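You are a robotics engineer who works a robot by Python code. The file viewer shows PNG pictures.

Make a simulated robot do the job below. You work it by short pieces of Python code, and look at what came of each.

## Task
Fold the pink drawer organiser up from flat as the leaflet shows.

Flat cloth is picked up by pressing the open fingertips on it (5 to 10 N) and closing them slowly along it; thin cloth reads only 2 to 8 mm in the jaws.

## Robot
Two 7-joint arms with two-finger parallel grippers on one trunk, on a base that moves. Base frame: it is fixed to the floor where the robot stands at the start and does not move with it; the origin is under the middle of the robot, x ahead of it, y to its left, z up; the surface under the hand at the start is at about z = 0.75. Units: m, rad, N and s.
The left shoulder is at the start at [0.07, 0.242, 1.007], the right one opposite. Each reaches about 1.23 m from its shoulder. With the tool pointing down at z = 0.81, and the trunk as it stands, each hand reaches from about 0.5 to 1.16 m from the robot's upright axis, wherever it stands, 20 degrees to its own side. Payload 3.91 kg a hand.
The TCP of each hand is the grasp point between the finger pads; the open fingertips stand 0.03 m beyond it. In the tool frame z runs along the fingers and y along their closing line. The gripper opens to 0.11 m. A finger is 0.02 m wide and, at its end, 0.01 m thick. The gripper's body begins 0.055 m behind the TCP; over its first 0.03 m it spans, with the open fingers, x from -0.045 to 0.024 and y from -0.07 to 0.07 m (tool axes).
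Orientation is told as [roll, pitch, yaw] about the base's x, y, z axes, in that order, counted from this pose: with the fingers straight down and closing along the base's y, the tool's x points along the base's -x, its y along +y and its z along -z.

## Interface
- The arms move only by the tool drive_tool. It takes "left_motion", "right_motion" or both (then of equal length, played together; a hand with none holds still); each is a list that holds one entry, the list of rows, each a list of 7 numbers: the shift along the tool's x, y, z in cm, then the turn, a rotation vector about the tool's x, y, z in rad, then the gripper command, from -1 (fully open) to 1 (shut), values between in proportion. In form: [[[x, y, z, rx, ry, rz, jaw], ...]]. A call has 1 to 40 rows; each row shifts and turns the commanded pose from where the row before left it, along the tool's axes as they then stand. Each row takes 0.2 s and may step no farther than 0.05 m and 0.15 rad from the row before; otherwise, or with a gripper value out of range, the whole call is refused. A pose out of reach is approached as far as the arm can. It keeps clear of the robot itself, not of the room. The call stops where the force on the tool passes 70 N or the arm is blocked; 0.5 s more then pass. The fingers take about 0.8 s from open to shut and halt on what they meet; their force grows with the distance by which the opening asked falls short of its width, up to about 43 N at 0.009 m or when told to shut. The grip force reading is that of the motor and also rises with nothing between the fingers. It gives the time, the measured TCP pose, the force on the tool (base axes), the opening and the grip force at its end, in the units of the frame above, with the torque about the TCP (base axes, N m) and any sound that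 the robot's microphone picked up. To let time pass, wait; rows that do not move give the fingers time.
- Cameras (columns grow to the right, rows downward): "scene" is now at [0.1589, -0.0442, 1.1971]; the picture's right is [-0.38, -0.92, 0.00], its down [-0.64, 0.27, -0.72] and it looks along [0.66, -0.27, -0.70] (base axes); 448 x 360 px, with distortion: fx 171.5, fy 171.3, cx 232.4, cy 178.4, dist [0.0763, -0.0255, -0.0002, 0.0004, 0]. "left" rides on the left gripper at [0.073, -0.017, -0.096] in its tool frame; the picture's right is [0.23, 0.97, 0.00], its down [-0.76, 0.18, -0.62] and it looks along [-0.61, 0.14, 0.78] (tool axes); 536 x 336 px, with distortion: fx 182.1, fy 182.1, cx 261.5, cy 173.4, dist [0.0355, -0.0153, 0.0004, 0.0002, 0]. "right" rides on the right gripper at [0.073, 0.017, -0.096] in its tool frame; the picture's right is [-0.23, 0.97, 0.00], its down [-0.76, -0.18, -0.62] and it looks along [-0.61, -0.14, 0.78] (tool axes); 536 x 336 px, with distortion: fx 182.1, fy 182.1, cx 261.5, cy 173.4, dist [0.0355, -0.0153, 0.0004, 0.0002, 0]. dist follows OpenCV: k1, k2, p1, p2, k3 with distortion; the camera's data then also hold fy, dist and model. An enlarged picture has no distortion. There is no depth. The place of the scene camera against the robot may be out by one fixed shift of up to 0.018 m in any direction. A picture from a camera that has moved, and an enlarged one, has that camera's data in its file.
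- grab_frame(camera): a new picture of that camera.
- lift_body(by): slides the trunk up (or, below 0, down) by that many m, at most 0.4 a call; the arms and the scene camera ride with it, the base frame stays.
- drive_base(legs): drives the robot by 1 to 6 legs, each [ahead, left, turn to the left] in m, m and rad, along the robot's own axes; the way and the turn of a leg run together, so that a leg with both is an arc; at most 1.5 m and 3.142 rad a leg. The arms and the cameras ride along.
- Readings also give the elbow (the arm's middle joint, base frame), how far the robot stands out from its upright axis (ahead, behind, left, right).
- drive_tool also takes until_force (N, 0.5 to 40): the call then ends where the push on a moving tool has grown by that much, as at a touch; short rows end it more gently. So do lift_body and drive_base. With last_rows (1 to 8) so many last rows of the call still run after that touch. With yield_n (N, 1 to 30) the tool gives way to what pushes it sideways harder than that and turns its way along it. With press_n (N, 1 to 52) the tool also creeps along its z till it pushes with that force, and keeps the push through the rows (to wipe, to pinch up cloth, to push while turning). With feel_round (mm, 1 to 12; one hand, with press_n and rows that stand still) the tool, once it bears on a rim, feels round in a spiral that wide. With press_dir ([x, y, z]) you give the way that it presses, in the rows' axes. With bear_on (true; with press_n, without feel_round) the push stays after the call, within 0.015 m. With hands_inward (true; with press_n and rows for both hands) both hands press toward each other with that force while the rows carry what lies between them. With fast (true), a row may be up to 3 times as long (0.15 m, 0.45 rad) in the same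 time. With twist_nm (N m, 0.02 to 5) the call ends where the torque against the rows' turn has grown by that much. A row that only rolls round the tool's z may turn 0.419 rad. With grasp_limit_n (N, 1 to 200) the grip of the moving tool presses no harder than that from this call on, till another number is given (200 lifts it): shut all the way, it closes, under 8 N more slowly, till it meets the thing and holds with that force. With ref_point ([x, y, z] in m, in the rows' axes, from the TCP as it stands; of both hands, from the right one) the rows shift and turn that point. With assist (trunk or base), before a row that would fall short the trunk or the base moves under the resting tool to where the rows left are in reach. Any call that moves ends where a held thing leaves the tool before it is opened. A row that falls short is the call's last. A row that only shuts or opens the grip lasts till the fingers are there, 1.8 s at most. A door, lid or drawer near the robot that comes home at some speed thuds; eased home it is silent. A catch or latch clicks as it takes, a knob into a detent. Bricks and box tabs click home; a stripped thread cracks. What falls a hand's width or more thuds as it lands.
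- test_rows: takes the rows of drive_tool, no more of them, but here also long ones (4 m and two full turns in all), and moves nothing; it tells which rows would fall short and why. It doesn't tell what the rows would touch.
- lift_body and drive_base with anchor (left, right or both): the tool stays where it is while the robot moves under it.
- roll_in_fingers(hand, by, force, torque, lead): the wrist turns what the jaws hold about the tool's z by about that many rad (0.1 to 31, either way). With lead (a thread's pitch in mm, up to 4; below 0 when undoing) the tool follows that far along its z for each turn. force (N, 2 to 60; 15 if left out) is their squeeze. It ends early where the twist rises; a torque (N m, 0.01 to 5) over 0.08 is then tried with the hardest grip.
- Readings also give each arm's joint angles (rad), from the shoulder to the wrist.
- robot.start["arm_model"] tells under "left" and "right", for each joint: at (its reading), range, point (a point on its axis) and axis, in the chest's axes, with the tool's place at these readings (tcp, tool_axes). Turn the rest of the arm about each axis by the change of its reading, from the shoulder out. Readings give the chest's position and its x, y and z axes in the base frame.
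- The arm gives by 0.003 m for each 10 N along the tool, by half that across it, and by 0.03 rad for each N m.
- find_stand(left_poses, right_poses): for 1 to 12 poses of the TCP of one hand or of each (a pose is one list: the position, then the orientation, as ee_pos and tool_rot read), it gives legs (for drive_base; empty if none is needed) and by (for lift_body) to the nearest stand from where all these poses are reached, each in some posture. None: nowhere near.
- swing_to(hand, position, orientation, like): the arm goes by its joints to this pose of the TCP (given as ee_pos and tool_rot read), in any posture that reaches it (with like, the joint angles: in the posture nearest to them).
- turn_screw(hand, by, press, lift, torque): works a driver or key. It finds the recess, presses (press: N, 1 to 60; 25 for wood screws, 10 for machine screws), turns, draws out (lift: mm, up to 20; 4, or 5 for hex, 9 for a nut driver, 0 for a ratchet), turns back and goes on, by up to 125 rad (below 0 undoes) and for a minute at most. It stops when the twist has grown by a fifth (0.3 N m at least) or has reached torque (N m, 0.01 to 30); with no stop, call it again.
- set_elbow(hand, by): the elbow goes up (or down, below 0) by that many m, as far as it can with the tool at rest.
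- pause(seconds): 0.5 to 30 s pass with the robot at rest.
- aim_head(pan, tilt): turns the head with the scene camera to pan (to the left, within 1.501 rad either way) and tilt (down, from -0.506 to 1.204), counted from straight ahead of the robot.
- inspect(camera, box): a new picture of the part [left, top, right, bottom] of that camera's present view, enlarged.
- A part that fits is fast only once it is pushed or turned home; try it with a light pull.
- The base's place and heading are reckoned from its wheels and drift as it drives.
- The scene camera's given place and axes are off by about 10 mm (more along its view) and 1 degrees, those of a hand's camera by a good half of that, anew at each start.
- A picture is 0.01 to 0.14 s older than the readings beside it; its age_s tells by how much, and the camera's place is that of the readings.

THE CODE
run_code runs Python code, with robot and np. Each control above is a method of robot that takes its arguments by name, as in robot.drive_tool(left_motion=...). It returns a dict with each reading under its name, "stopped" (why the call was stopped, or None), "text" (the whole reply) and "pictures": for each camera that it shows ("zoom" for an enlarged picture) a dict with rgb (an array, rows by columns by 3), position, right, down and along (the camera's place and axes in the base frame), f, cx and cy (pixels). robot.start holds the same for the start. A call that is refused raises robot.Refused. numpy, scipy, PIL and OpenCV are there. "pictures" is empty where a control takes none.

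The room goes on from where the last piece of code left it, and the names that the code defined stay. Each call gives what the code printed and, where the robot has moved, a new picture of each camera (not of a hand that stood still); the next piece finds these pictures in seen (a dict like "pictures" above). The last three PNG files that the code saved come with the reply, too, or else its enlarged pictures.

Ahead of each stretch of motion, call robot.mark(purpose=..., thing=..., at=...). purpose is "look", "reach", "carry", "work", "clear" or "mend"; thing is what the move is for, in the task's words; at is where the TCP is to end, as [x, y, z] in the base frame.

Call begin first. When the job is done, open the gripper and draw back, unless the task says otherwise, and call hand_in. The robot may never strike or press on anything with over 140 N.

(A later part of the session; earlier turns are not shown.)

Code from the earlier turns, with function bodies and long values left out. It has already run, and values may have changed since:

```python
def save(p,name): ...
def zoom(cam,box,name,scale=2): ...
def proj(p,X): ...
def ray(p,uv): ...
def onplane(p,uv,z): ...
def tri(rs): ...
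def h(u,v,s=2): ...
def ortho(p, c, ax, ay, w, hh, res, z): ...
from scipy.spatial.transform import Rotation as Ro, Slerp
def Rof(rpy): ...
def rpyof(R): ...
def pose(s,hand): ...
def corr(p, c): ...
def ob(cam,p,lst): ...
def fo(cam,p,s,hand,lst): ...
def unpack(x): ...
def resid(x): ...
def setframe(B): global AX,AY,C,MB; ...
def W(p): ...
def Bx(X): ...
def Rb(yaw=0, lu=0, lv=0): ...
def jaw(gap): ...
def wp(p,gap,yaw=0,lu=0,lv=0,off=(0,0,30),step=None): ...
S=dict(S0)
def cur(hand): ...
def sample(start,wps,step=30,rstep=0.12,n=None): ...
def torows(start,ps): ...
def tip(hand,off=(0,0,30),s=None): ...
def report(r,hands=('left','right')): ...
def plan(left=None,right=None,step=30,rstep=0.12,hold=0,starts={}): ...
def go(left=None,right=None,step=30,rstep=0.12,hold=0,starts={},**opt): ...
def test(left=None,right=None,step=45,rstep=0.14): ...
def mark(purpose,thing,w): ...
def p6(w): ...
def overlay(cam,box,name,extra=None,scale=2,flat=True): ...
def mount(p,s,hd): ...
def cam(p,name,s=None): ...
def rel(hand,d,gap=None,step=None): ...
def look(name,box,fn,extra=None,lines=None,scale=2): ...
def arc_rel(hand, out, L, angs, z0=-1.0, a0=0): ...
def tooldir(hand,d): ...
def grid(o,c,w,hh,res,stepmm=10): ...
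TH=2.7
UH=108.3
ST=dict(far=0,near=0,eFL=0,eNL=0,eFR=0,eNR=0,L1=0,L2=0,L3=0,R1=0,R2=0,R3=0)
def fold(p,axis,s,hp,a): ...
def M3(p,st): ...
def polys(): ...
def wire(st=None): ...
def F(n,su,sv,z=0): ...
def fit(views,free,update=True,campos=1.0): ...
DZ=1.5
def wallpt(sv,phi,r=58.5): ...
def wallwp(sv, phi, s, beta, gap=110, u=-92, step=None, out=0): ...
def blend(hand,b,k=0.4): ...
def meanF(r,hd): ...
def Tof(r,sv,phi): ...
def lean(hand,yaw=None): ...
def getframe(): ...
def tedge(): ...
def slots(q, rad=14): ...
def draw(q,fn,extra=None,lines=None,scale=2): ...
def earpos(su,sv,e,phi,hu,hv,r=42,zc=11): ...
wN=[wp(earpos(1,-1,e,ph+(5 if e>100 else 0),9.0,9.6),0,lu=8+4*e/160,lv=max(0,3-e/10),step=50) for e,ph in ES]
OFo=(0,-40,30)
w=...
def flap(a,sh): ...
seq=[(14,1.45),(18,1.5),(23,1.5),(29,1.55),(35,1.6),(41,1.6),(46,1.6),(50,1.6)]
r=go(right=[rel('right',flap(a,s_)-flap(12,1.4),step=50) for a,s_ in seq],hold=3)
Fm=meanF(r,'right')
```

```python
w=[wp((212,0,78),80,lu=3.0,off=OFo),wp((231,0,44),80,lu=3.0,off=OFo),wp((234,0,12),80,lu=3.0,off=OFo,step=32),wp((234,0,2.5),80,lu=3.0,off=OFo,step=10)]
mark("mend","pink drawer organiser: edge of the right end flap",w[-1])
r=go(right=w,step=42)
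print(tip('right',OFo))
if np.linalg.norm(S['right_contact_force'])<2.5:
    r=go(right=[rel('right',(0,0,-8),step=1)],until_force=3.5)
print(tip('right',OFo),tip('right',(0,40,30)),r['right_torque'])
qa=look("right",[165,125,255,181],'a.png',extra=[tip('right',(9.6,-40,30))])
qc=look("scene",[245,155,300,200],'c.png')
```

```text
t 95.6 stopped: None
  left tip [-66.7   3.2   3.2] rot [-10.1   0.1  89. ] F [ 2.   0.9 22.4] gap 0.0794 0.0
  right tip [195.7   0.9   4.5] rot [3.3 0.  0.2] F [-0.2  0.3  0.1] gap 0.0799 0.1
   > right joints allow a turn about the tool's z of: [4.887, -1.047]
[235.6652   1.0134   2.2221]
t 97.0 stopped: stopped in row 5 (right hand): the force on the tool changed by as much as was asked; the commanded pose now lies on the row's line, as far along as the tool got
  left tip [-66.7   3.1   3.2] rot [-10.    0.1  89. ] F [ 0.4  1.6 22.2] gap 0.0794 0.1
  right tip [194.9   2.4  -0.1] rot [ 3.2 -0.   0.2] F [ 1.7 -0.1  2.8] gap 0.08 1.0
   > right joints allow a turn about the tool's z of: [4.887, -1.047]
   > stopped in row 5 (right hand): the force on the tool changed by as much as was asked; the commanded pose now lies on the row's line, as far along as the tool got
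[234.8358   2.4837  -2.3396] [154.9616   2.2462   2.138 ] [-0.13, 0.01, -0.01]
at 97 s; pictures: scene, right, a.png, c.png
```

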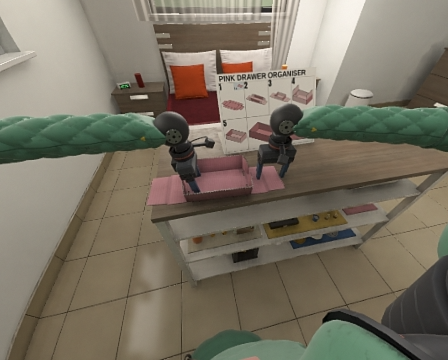

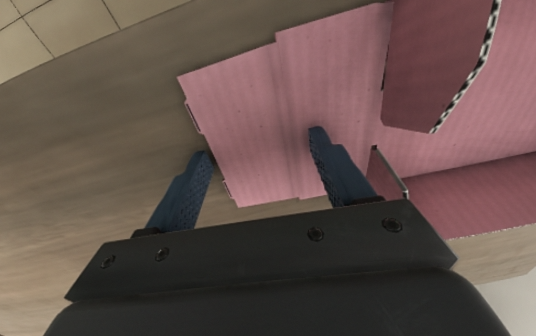

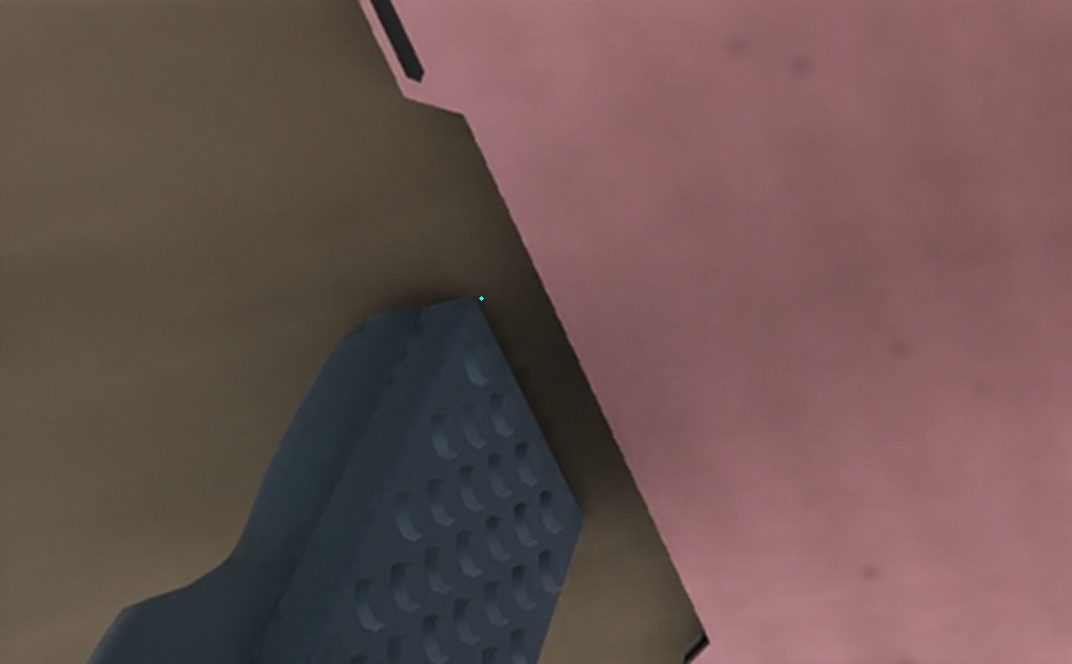

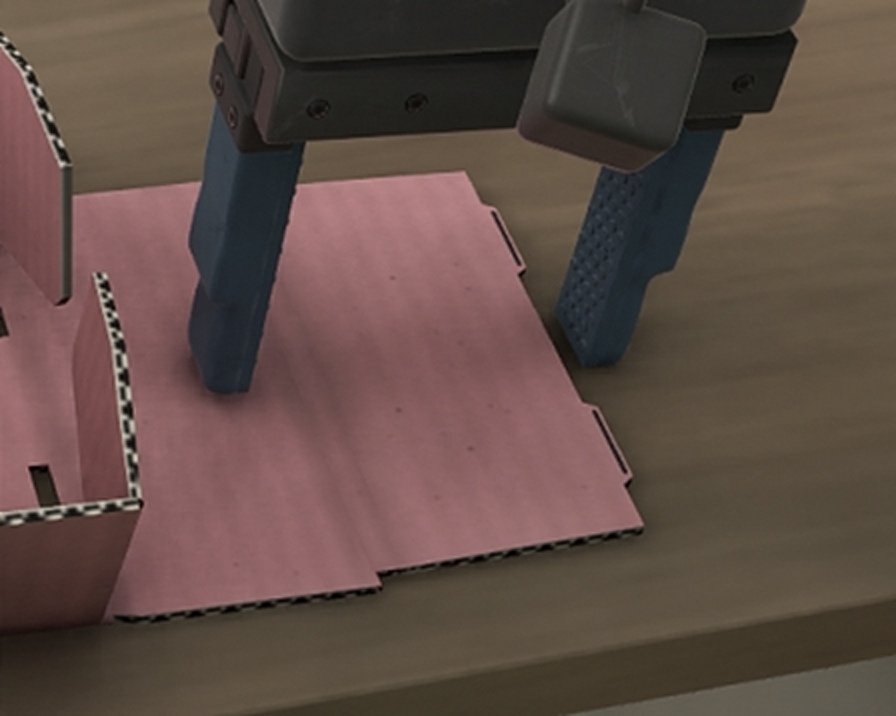

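```python
mark("work","pink drawer organiser: fold the right end wall up",wp((200,0,76),80,lu=3.0,off=OFo))
r=go(right=[rel('right',(-2,0,0.3),step=50),rel('right',(-4,0,0.3),step=50),rel('right',(-5.3,0,0.3),step=50)],hold=3,press_n=7,press_dir=tooldir('right',(-1,0,0)))
Fm=meanF(r,'right'); print(Fm,tip('right',OFo))
qa=look("right",[165,125,255,181],'a.png',extra=[tip('right',(9.6,-40,30))])
if Fm[0]>4.5:
    seq=[(0.6,0.0),(2,0.2),(4.5,0.5),(8,0.9),(12,1.3),(16,1.6),(20,1.8),(24,2.0)]
    r=go(right=[rel('right',flap(a,s_),step=50) for a,s_ in seq],press_n=7,press_dir=tooldir('right',(-1,0,-0.18)))
    print(tip('right',OFo))
qb=look("right",[165,125,255,181],'b.png',extra=[tip('right',(9.6,-40,30))])
qc=look("scene",[235,145,305,205],'c.png')
```

```text
t 98.5 stopped: None
  left tip [-66.8   3.1   3.2] rot [-9.9  0.1 89. ] F [-0.8  1.2 22.5] gap 0.0794 0.1
  right tip [189.1  -0.1   2.2] rot [ 2.9  0.1 -0.1] F [ 7.5 -1.6  0. ] gap 0.081 3.6
   > left_mean force: [1.76, 0.94, 22.14]
   > right_mean force: [-1.96, -6.73, -0.03]
   > right joints allow a turn about the tool's z of: [4.887, -1.047]
[ 7.002  -0.3257 -0.03  ] [229.0837  -0.1193   0.1521]
t 100.5 stopped: None
  left tip [-66.9   3.    3.2] rot [-10.    0.1  89. ] F [-0.7  0.6 21.9] gap 0.0794 0.1
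  right tip [177.8   0.8  51. ] rot [3.2 0.1 0.2] F [ 2.9 -0.3  0. ] gap 0.0801 1.1
   > right joints allow a turn about the tool's z of: [4.887, -1.047]
[217.7329   0.9246  48.7987]
at 100 s; pictures: scene, right, a.png, b.png, c.png
```

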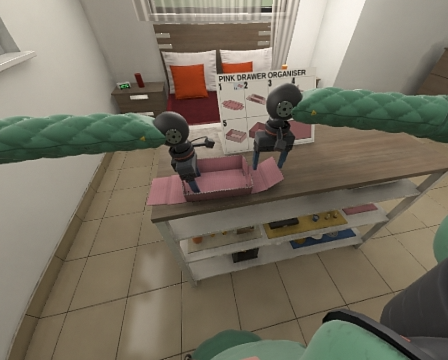

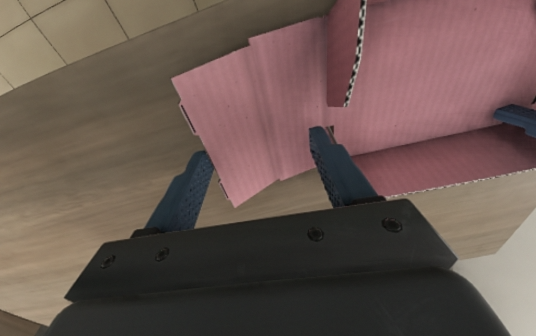

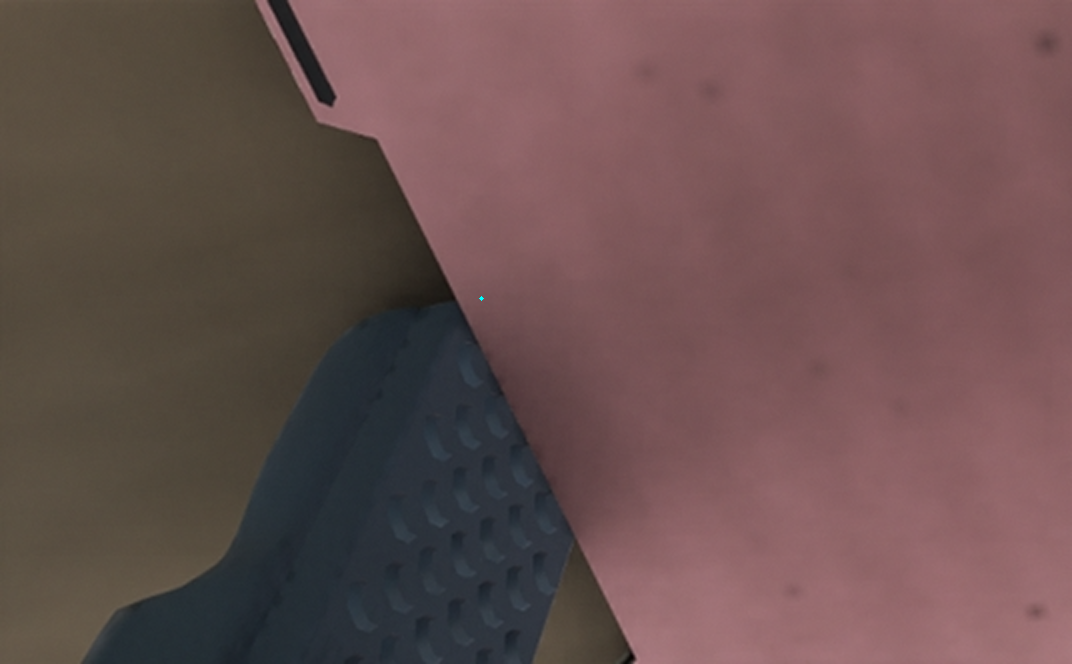

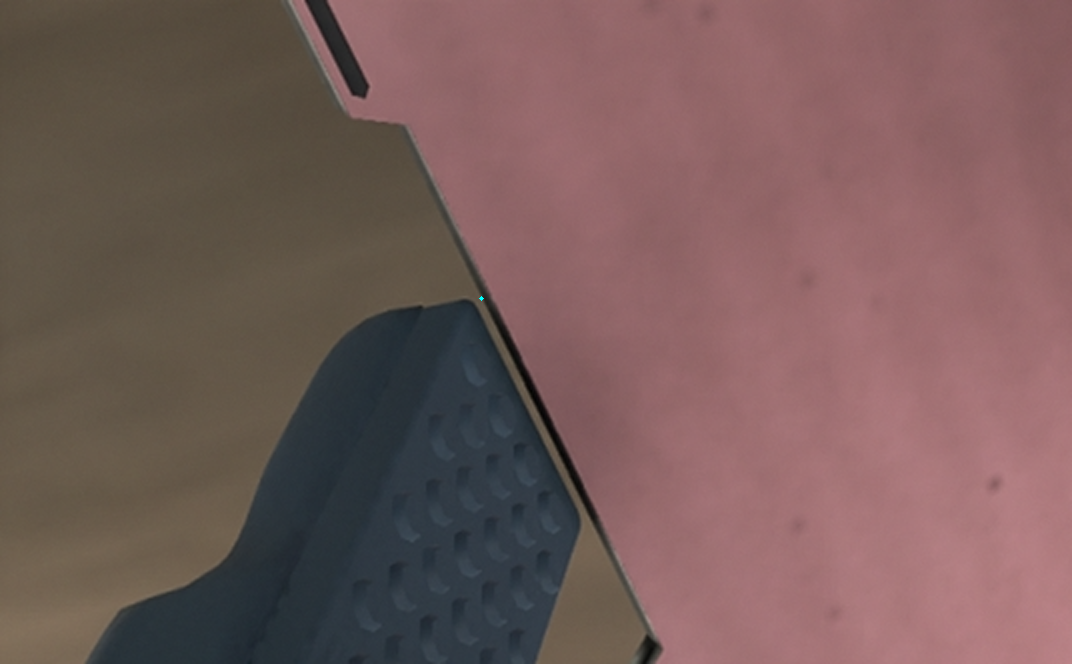

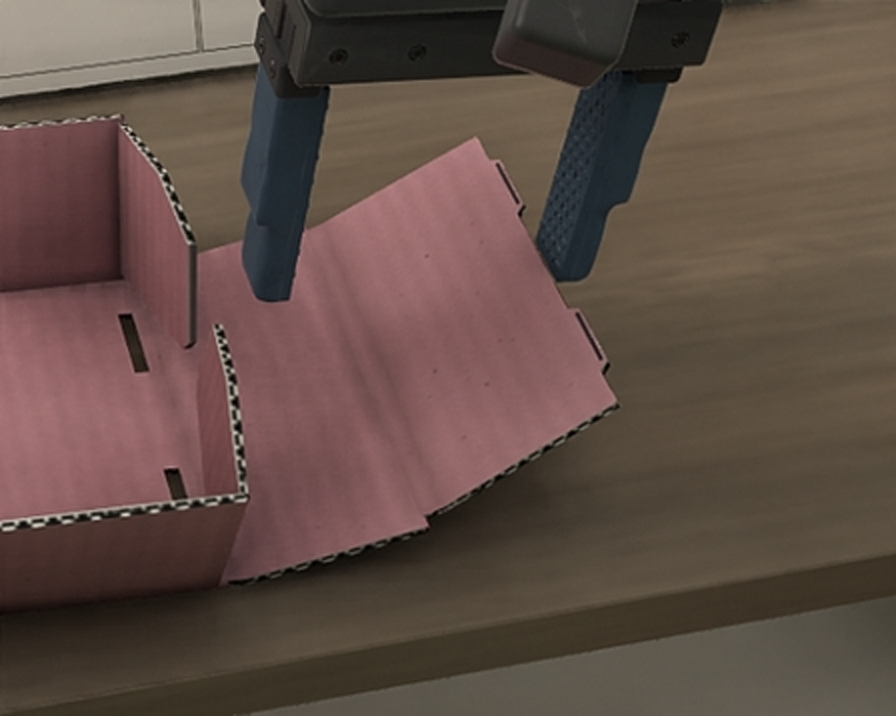

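```python
qa=look("right",[130,0,430,220],'a.png')
print(r['text'][-600:])
```

```text
55, 0.002, -0.234]
right_contact_force: [-1.0, -2.7, 0.0]
right_torque: [-0.05, 0.03, 0.0]
right_finger_gap: 0.0801
right_finger_force: 1.1
right_joint angles: [1.457, 1.318, -1.4, 2.351, -1.538, 1.583, -1.876]
right_elbow: [0.2373, -0.7559, 0.9956]
right joints allow a turn about the tool's z of: [4.887, -1.047]
trunk travel left (down, up): [-0.452, 0.488]
robot x, y, heading: [0.0019, 0.0011, -0.003]
stands out: [0.674, 0.27, 0.508, 0.844]
chest position: [0.0074, -0.0031, 1.007]
chest axes: [[1.0, 0.0001, -0.0068], [0.0, 1.0, 0.0029], [0.0068, -0.0029, 1.0]]
head pan, tilt: [-0.391, 0.759]
at 100 s; pictures: a.png
```

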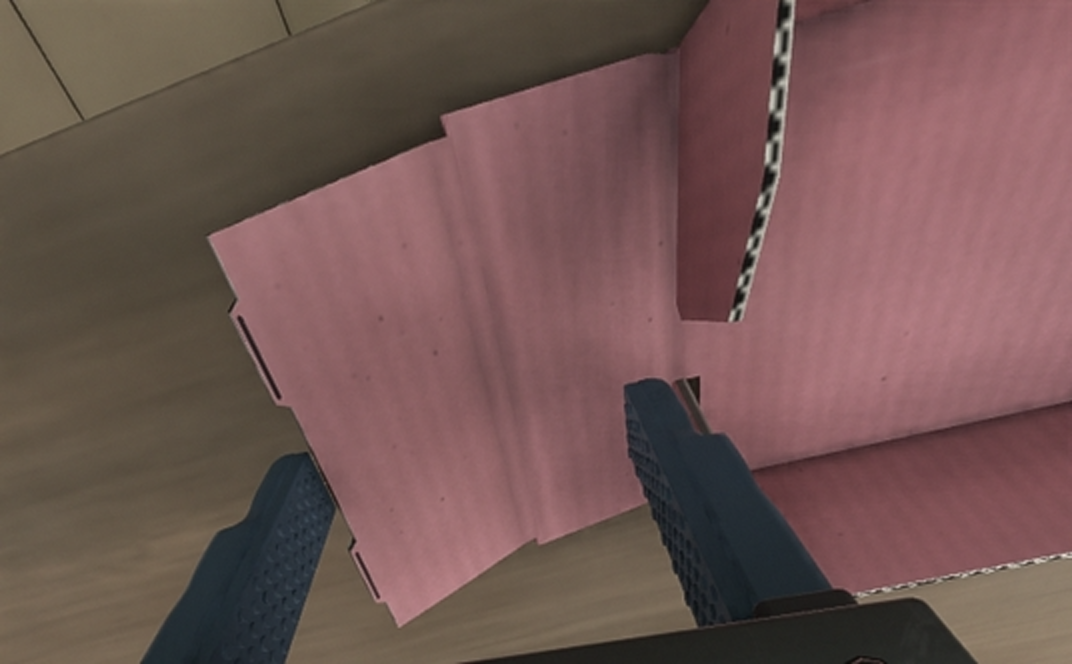

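```python
ST.update(R1=15,R2=8,R3=8)
s=fit([(qa,[(F('I',1,-1),(209,237)),(F('I',1,1),(401,627)),(F('E',1,-1),(441,117)),(F('E',1,1),(538,545)),((99.8,21.2,0),(700,376))]),
(qc,[(F('so',1,1),(125,314)),(F('si',1,1),(142,372)),(F('si',1,-1),(171,468)),(F('I',1,1),(476,137)),(F('I',1,-1),(617,402)),(F('E',1,-1),(428,526))])],['R1','R2','R3'],update=False)
st_=dict(ST,**dict(zip(['R1','R2','R3'],s.x[3:6])))
print(M3((229.7,0,0),st_)+s.x[6:9]+np.r_[s.x[:2],0],M3((229.7,0,-TH),st_)+s.x[6:9]+np.r_[s.x[:2],0],tip('right',OFo))
```

```text
shift [ 0.13 -0.25  0.16] {'R1': (np.float64(14.1), np.float64(0.6)), 'R2': (np.float64(5.8), np.float64(12.9)), 'R3': (np.float64(15.6), np.float64(13.5))} cam [ 0.  -0.3  1.1 -0.   0.3  0.5] rms 0.38 1.1
[216.4045  -0.5209  50.0721] [217.973   -0.5209  47.8744] [217.7329   0.9246  48.7987]
at 100 s; pictures: none, as the robot has not moved
```

```python
def relpad(hand,d,dlu,off,gap=None):
    c=cur(hand); o=np.array(off,float)/1000; P=c['t']+c['R']@o+MB@np.array(d,float)/1000
    R=MB@Ro.from_euler('y',dlu,degrees=True).as_matrix()@MB.T@c['R']
    if gap is not None: o=o.copy(); o[1]+=np.sign(o[1])*(gap-c['g'])/2000
    return dict(t=P-R@o,R=R,g=c['g'] if gap is None else gap,step=50)
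seq=[(26,2.05,1),(30,2.15,3),(35,2.3,6),(41,2.45,9),(47,2.6,12),(53,2.75,15),(57,2.85,17)]
r=go(right=[relpad('right',flap(a,s_)-flap(24,2.0),b,(0,-40,30.5)) for a,s_,b in seq],hold=3)
print(meanF(r,'right'),tip('right',OFo))
qb=look("right",[165,125,255,181],'b.png',extra=[tip('right',(9.6,-40,30))])
qc=look("scene",[225,130,305,205],'c.png')
```

```text
t 102.6 stopped: None
  left tip [-67.    3.    3.2] rot [-9.9  0.1 89. ] F [-1.7  1.5 22.4] gap 0.0794 0.0
  right tip [135.6   0.7 114.3] rot [20.1 -0.   0.1] F [-0.  -1.2  0.2] gap 0.0799 0.1
   > left_mean force: [1.32, 0.17, 22.48]
   > right_mean force: [-0.14, 0.4, 0.06]
   > right joints allow a turn about the tool's z of: [4.887, -1.047]
[-0.356 -0.23   0.06 ] [173.1919   0.7776 100.5278]
at 103 s; pictures: scene, right, b.png, c.png
```

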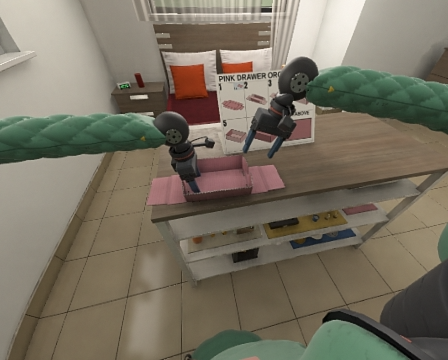

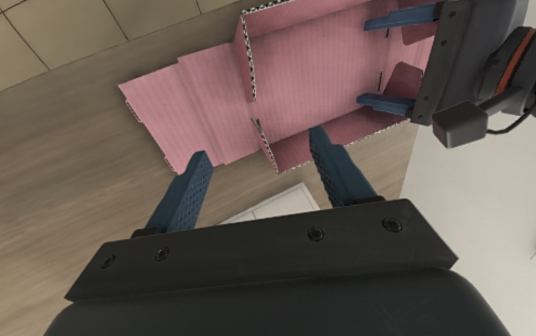

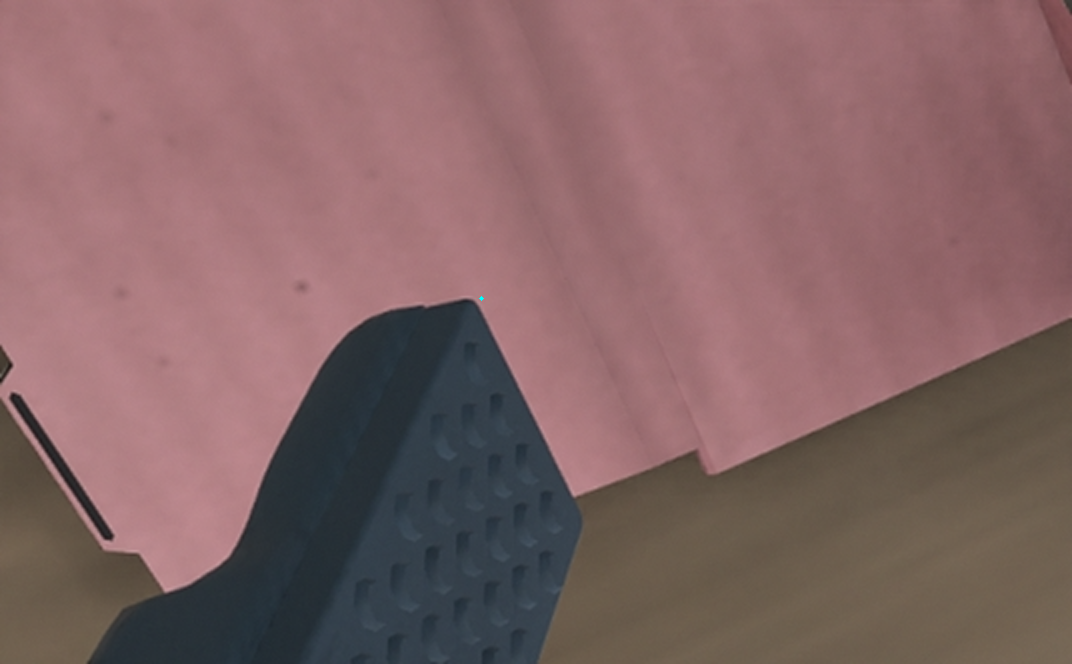

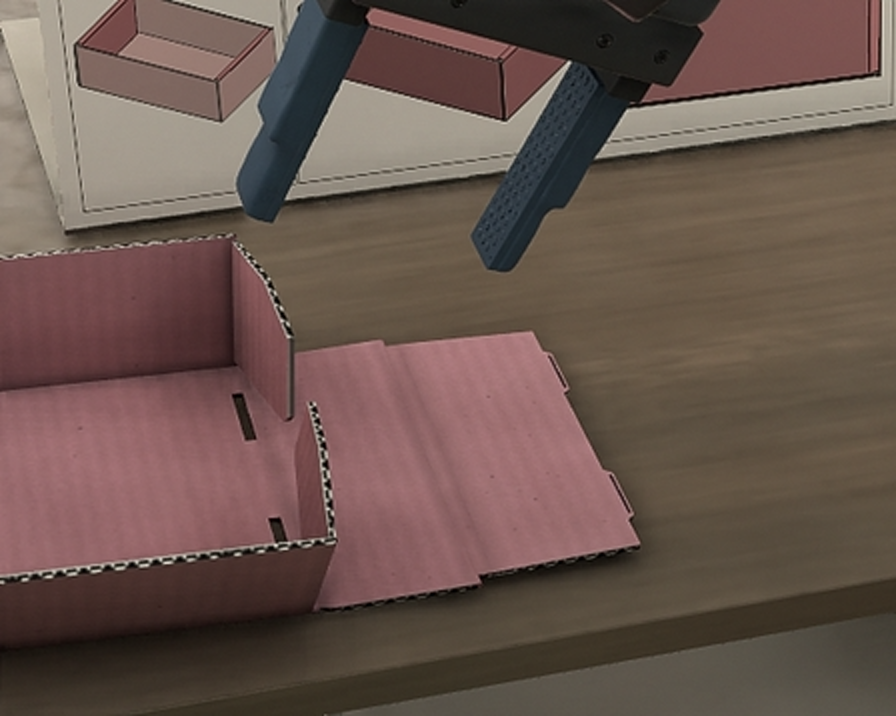

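```python
qa=look("right",[100,30,340,190],'a.png')
qc=look("scene",[235,155,295,203],'c.png')
```

```text
at 103 s; pictures: a.png, c.png
```

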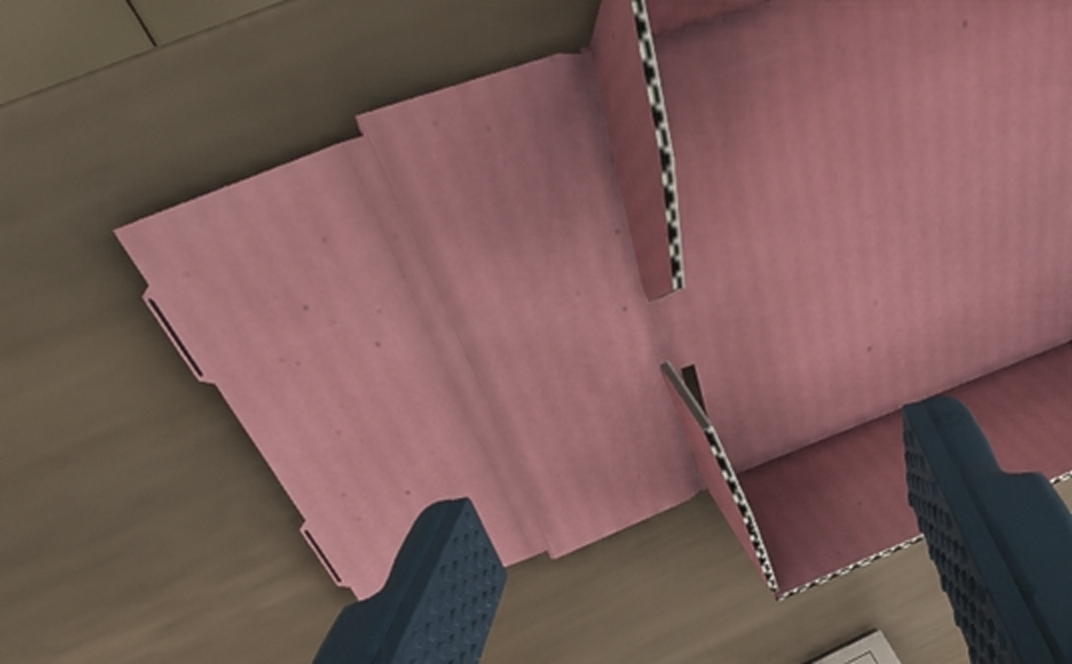

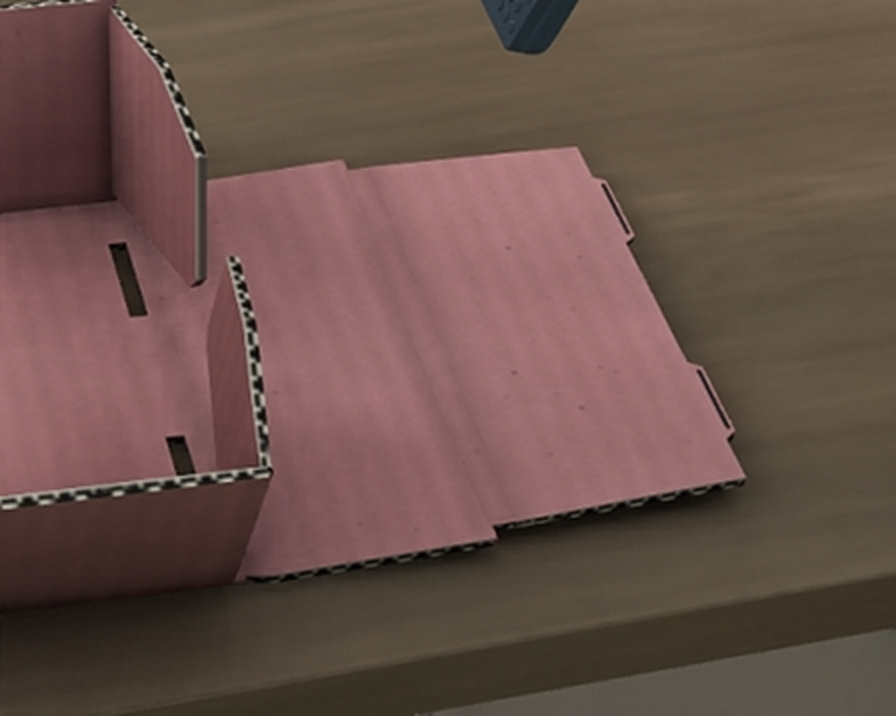

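```python
ST.update(R1=3,R2=0,R3=1)
s=fit([(qa,[(F('I',1,-1),(114,231)),(F('E',1,-1),(356,116)),(F('E',1,1),(552,559)),(F('si',1,1),(688,366)),(F('W',1,1),(778,594))]),
(qc,[(F('so',1,1),(117,243)),(F('si',1,1),(139,316)),(F('si',1,-1),(175,436)),(F('I',1,1),(577,147)),(F('I',1,-1),(746,479)),(F('E',1,-1),(498,538)),(F('E',1,1),(343,160))])],['R1','R3','far'])
print(M3((229.7,0,0),ST),M3((229.7,0,-TH),ST))
```

```text
shift [-0.11  0.28  0.15] {'R1': (np.float64(3.6), np.float64(0.5)), 'R3': (np.float64(-2.0), np.float64(0.9)), 'far': (np.float64(75.2), np.float64(1.0))} cam [-0.1 -0.   0.3  0.1  0.   0.6] rms 0.34 0.8
[229.5112   0.       5.6648] [229.5858   0.       2.9658]
at 103 s; pictures: none, as the robot has not moved
```

```python
OF6=(0,-30,30)
w=[wp((205,0,82),72,lu=20,off=(0,-36,30)),wp((229,0,48),64,lu=20,off=(0,-32,30)),wp((234,0,15),60,lu=20,off=OF6,step=34),wp((234,0,4.5),60,lu=20,off=OF6,step=11)]
mark("mend","pink drawer organiser: under the right end flap",w[-1])
r=go(right=w,step=44)
print(tip('right',OF6))
if np.linalg.norm(S['right_contact_force'])<2.5:
    r=go(right=[rel('right',(0,0,-8),step=1)],until_force=3.0)
print(tip('right',OF6))
qa=look("right",[165,115,275,183],'a.png',extra=[tip('right',(9.6,-30,30))],lines=wire())
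qc=look("scene",[245,155,300,200],'c.png')
```

```text
t 103.8 stopped: None
  left tip [-66.8   2.9   3.2] rot [-10.    0.1  88.9] F [-0.9  1.3 22.7] gap 0.0794 0.2
  right tip [206.1  -0.4  12.4] rot [20.2  0.  -0. ] F [-0.6  0.9  2.8] gap 0.0595 0.0
   > right joints allow a turn about the tool's z of: [5.061, -0.873]
[234.239   -0.3827   2.0306]
[234.239   -0.3827   2.0306]
at 104 s; pictures: scene, right, a.png, c.png
```

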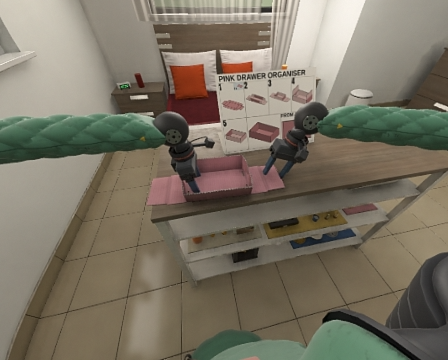

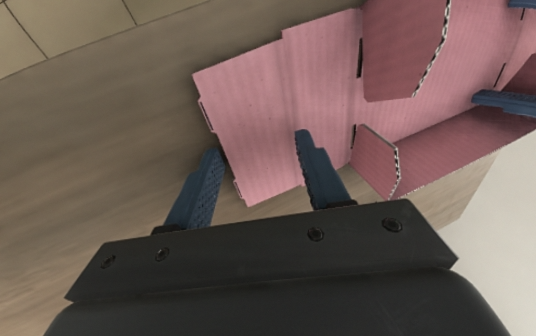

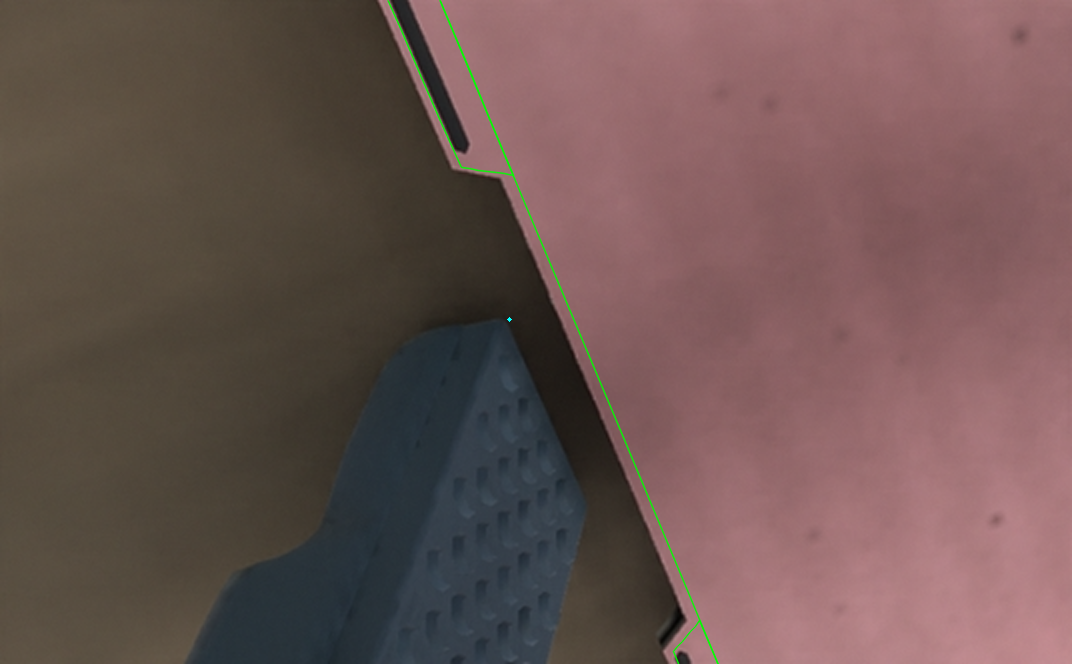

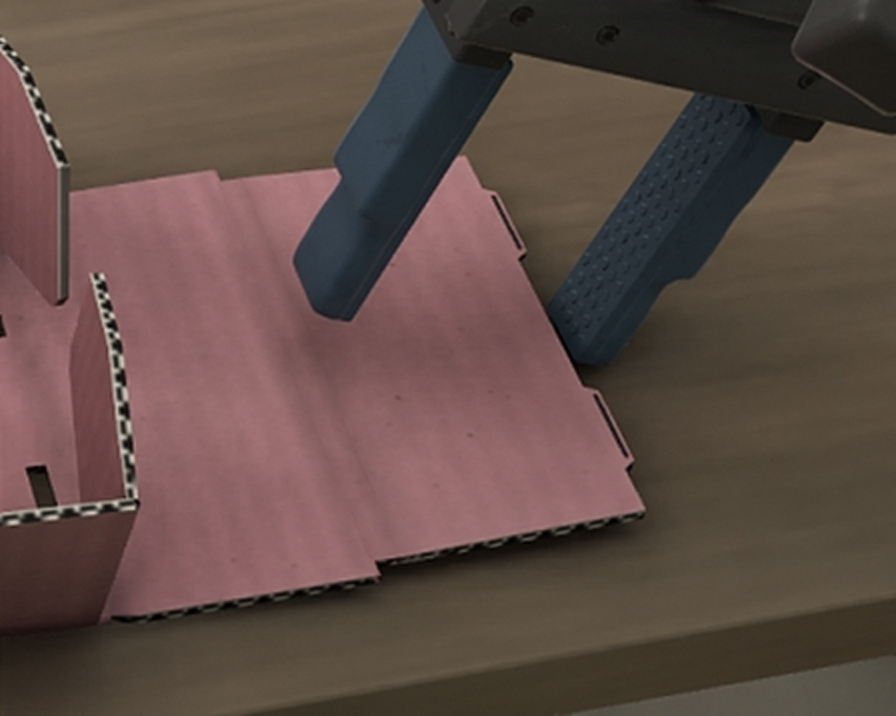

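```python
ZH=DZ-TH/2
def endwp(su,ch,R,s,beta,gap=60,du=0,step=50):
    a=np.radians(ch); return wp((su*(UH+du+R*np.cos(a)),0,ZH+R*np.sin(a)),gap,lu=su*beta,off=(0,-su*gap/2,30-s),step=step)
st=cur('right'); st['t']=st['t']+np.array([0,0,-0.0008])
w=[wp((233,0,1.3),60,lu=15,off=OF6),wp((231,0,0.5),60,lu=10,off=OF6),wp((229,0,0.5),60,lu=10,off=OF6)]
seq=[(2.6,120.2,3.2,11),(5,119.9,3.4,15),(9,119.6,3.7,21),(15,119.3,4.2,27),(22,119,5.5,32),(30,119,8,35),(38,119,11,36),(46,119,14,36)]
w+=[endwp(1,*x,du=0.7) for x in seq]
mark("work","pink drawer organiser: fold the right end wall up",endwp(1,90,103,0,28))
r=go(right=w,hold=2,starts={'right':st})
print(meanF(r,'right'),tip('right',OF6),Bx(w[-1]['t']+w[-1]['R']@np.array(OF6)/1000))
qa=look("right",[130,30,430,215],'a.png')
qc=look("scene",[225,130,305,205],'c.png')
```

```text
t 106.5 stopped: None
  left tip [-67.    2.9   3.2] rot [-9.9  0.1 88.8] F [-0.9  1.6 22.5] gap 0.0794 0.0
  right tip [160.3   0.3  93.5] rot [35.8 -0.2 -0.2] F [1.9 0.3 0.1] gap 0.0594 0.4
   > left_mean force: [0.95, 0.95, 22.93]
   > right_mean force: [-0.57, -1.11, -0.16]
   > right joints allow a turn about the tool's z of: [5.061, -0.698]
[ 1.212  -0.2968 -0.16  ] [184.6527   0.247   75.9704] [183.4354  -0.      74.4252]
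at 107 s; pictures: scene, right, a.png, c.png
```

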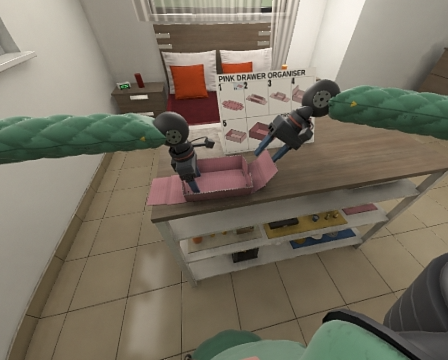

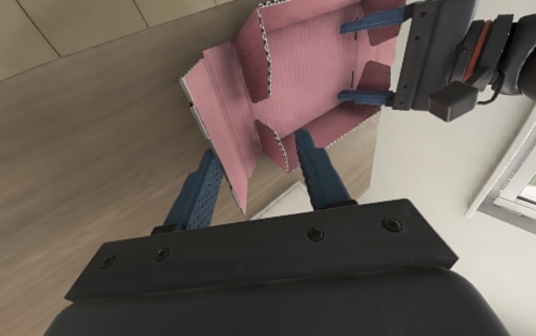

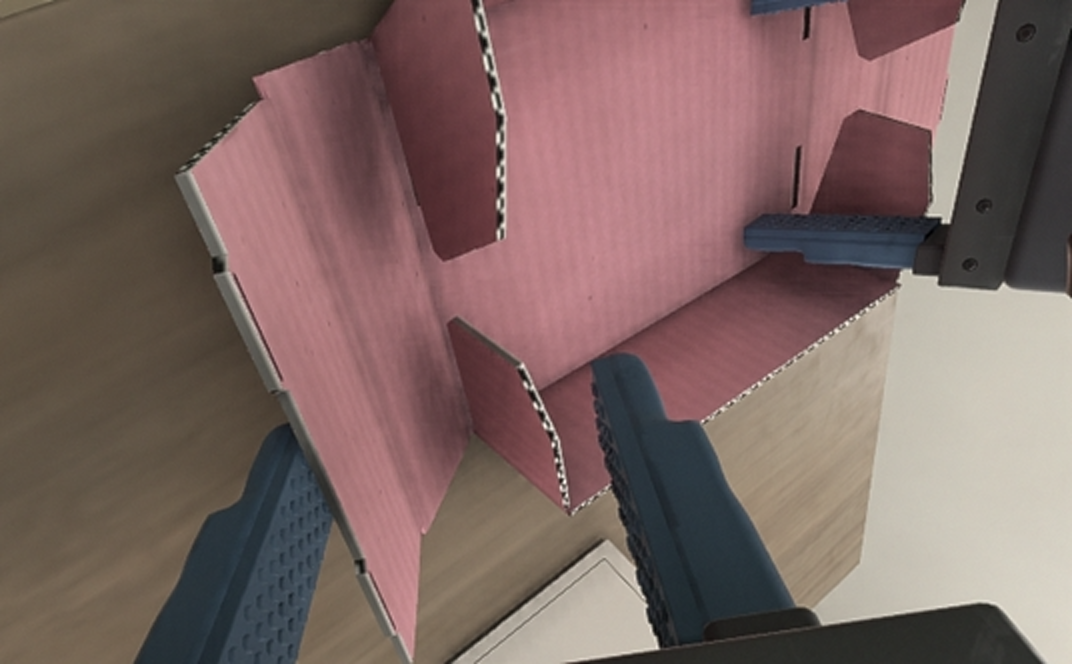

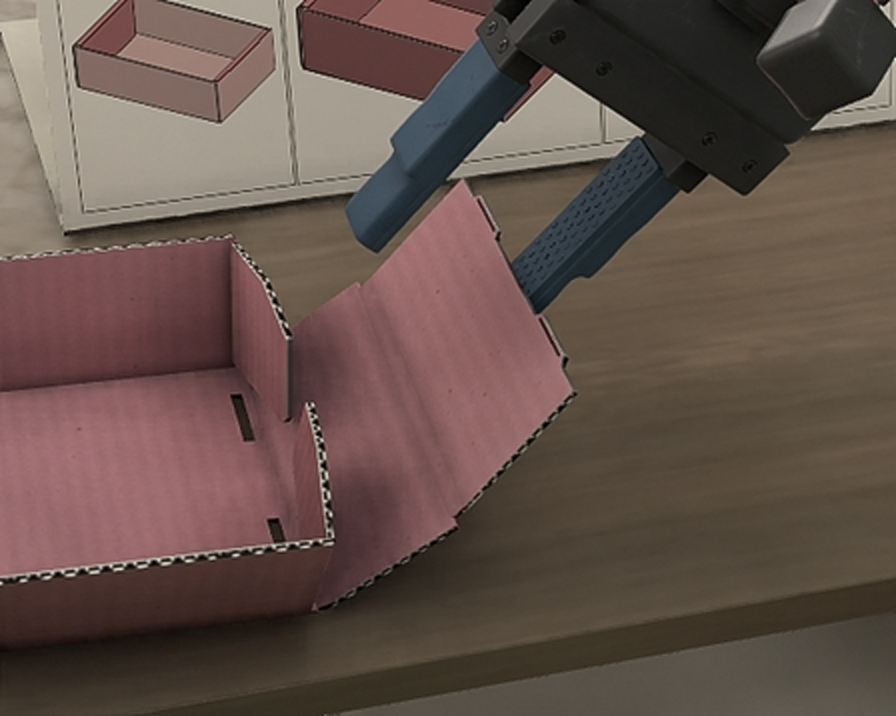

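```python
def chain(al,ps,r,th=TH/2,split=0.5):
    a=np.radians(al); b=np.radians(al+ps*split); c=np.radians(al+ps)
    e=lambda t: np.array([np.cos(t),np.sin(t)])
    return 58.5*e(a)+6.4*e(b)+r*e(c)+th*np.array([np.sin(c),-np.cos(c)])
def Owp(su,al,ps,r,beta,gap,step=50):
    p=chain(al,ps,r); return wp((su*(UH+p[0]),0,ZH+p[1]),gap,lu=su*beta,off=(0,-su*gap/2,30),step=step)
st=blend('right',w[-1],0.3)
w=[Owp(1,*x) for x in [(46,17,42,35,60),(57,16,42,33,60),(68,16,42,31,60),(78,17,42,29,60),(85,19,42,27,60),(89,22,42,26,60),(90,27,42,25,60)]]
r=go(right=w,hold=2,starts={'right':st})
print(meanF(r,'right'),tip('right',OF6),Bx(w[-1]['t']+w[-1]['R']@np.array(OF6)/1000))
ST.update(R1=90,R2=13,R3=14,eFR=90,eNR=90)
qa=look("right",None,'a.png')
qc=look("scene",[215,135,285,205],'c.png'); draw(qc,'b.png',lines=wire())
```

```text
t 108.4 stopped: None
  left tip [-67.    2.9   3.2] rot [-9.9  0.1 88.8] F [-1.   1.  22.3] gap 0.0794 0.2
  right tip [ 61.1   1.1 117.2] rot [24.8 -0.2  0.1] F [0.4 0.4 1.7] gap 0.0597 0.4
   > left_mean force: [0.71, 0.36, 22.77]
   > right_mean force: [0.29, -1.51, 1.7]
   > right joints allow a turn about the tool's z of: [4.712, -1.222]
[1.4015 0.6325 1.7   ] [ 88.344    1.1417 104.6479] [ 88.9412   0.     102.9083]
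at 108 s; pictures: scene, right, a.png, c.png, b.png
```

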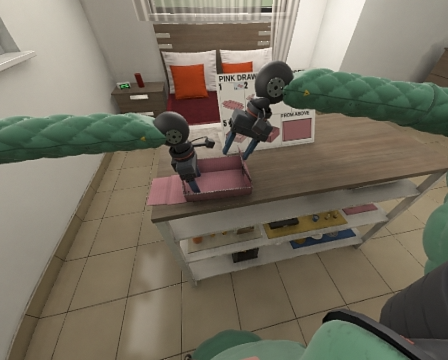

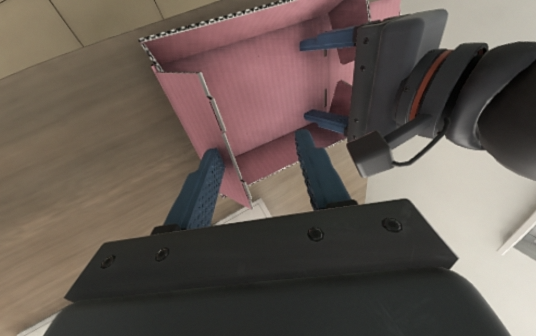

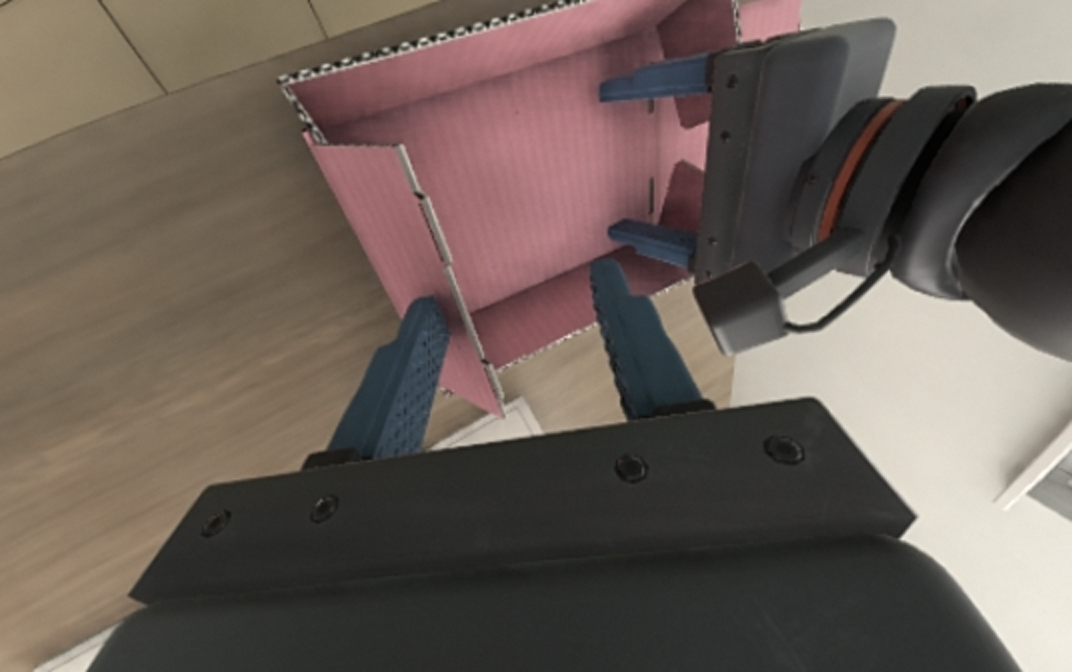

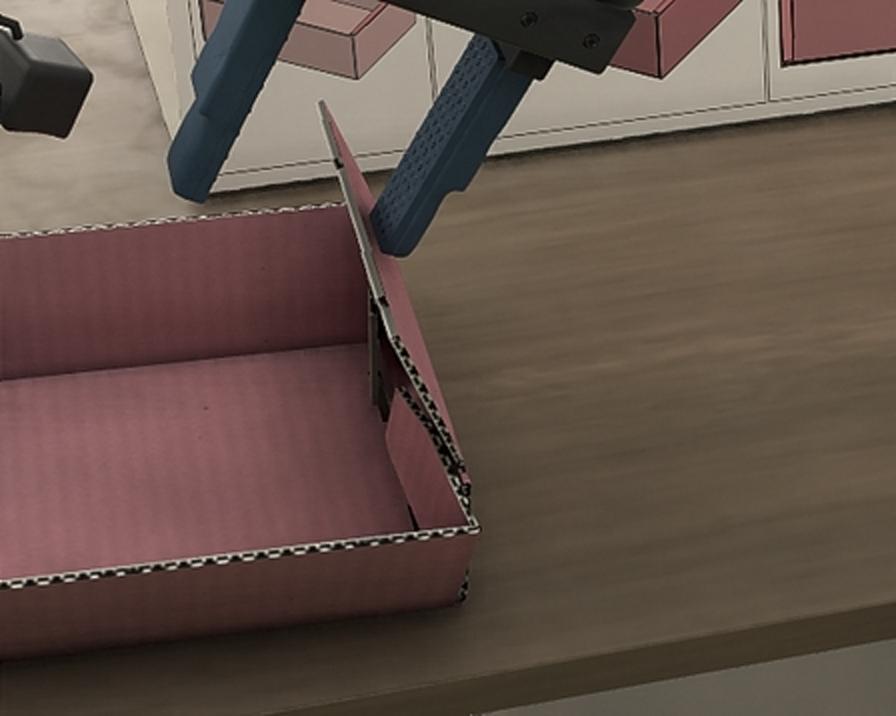

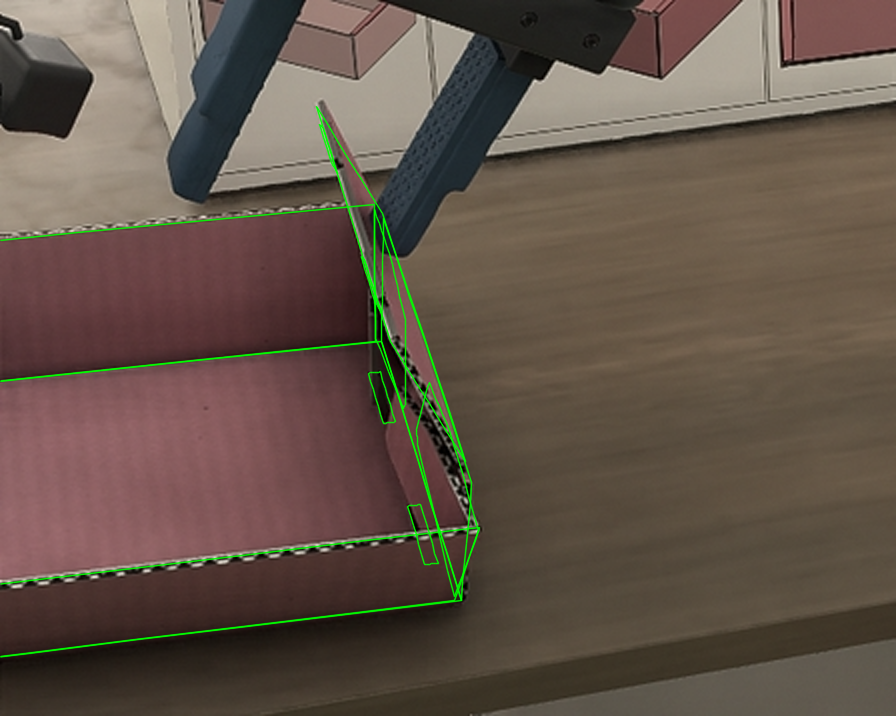

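```python
st=blend('right',w[-1],0.3)
w=[Owp(1,*x) for x in [(90,35,41,25,58),(90,44,40,25,54),(90,53,38.5,25,50),(90,60,37,25,48)]]
mark("work","pink drawer organiser: fold the right inner wall over the ears",wp((104,0,12),8))
r=go(right=w,hold=2,starts={'right':st})
print(meanF(r,'right'),tip('right',(0,-24,30)),Bx(w[-1]['t']+w[-1]['R']@np.array((0,-24,30))/1000))
ST.update(R1=90,R2=30,R3=30,eFR=97,eNR=97)
qa=look("right",[100,10,400,230],'a.png')
qc=look("scene",[222,145,272,200],'c.png'); draw(qc,'b.png',lines=wire())
```

```text
t 109.9 stopped: None
  left tip [-67.    2.9   3.2] rot [-9.9  0.1 88.8] F [-0.3  0.9 22.6] gap 0.0794 0.1
  right tip [51.5  0.1 96.3] rot [24.6  0.1  0.1] F [0.2 0.7 2.7] gap 0.0471 0.1
   > left_mean force: [1.25, 0.59, 22.86]
   > right_mean force: [-0.03, -0.47, 3.27]
   > right joints allow a turn about the tool's z of: [4.712, -1.222]
[0.4641 0.0799 3.27  ] [73.284   0.1791 86.2783] [73.7321  0.     83.8617]
at 110 s; pictures: scene, right, a.png, c.png, b.png
```

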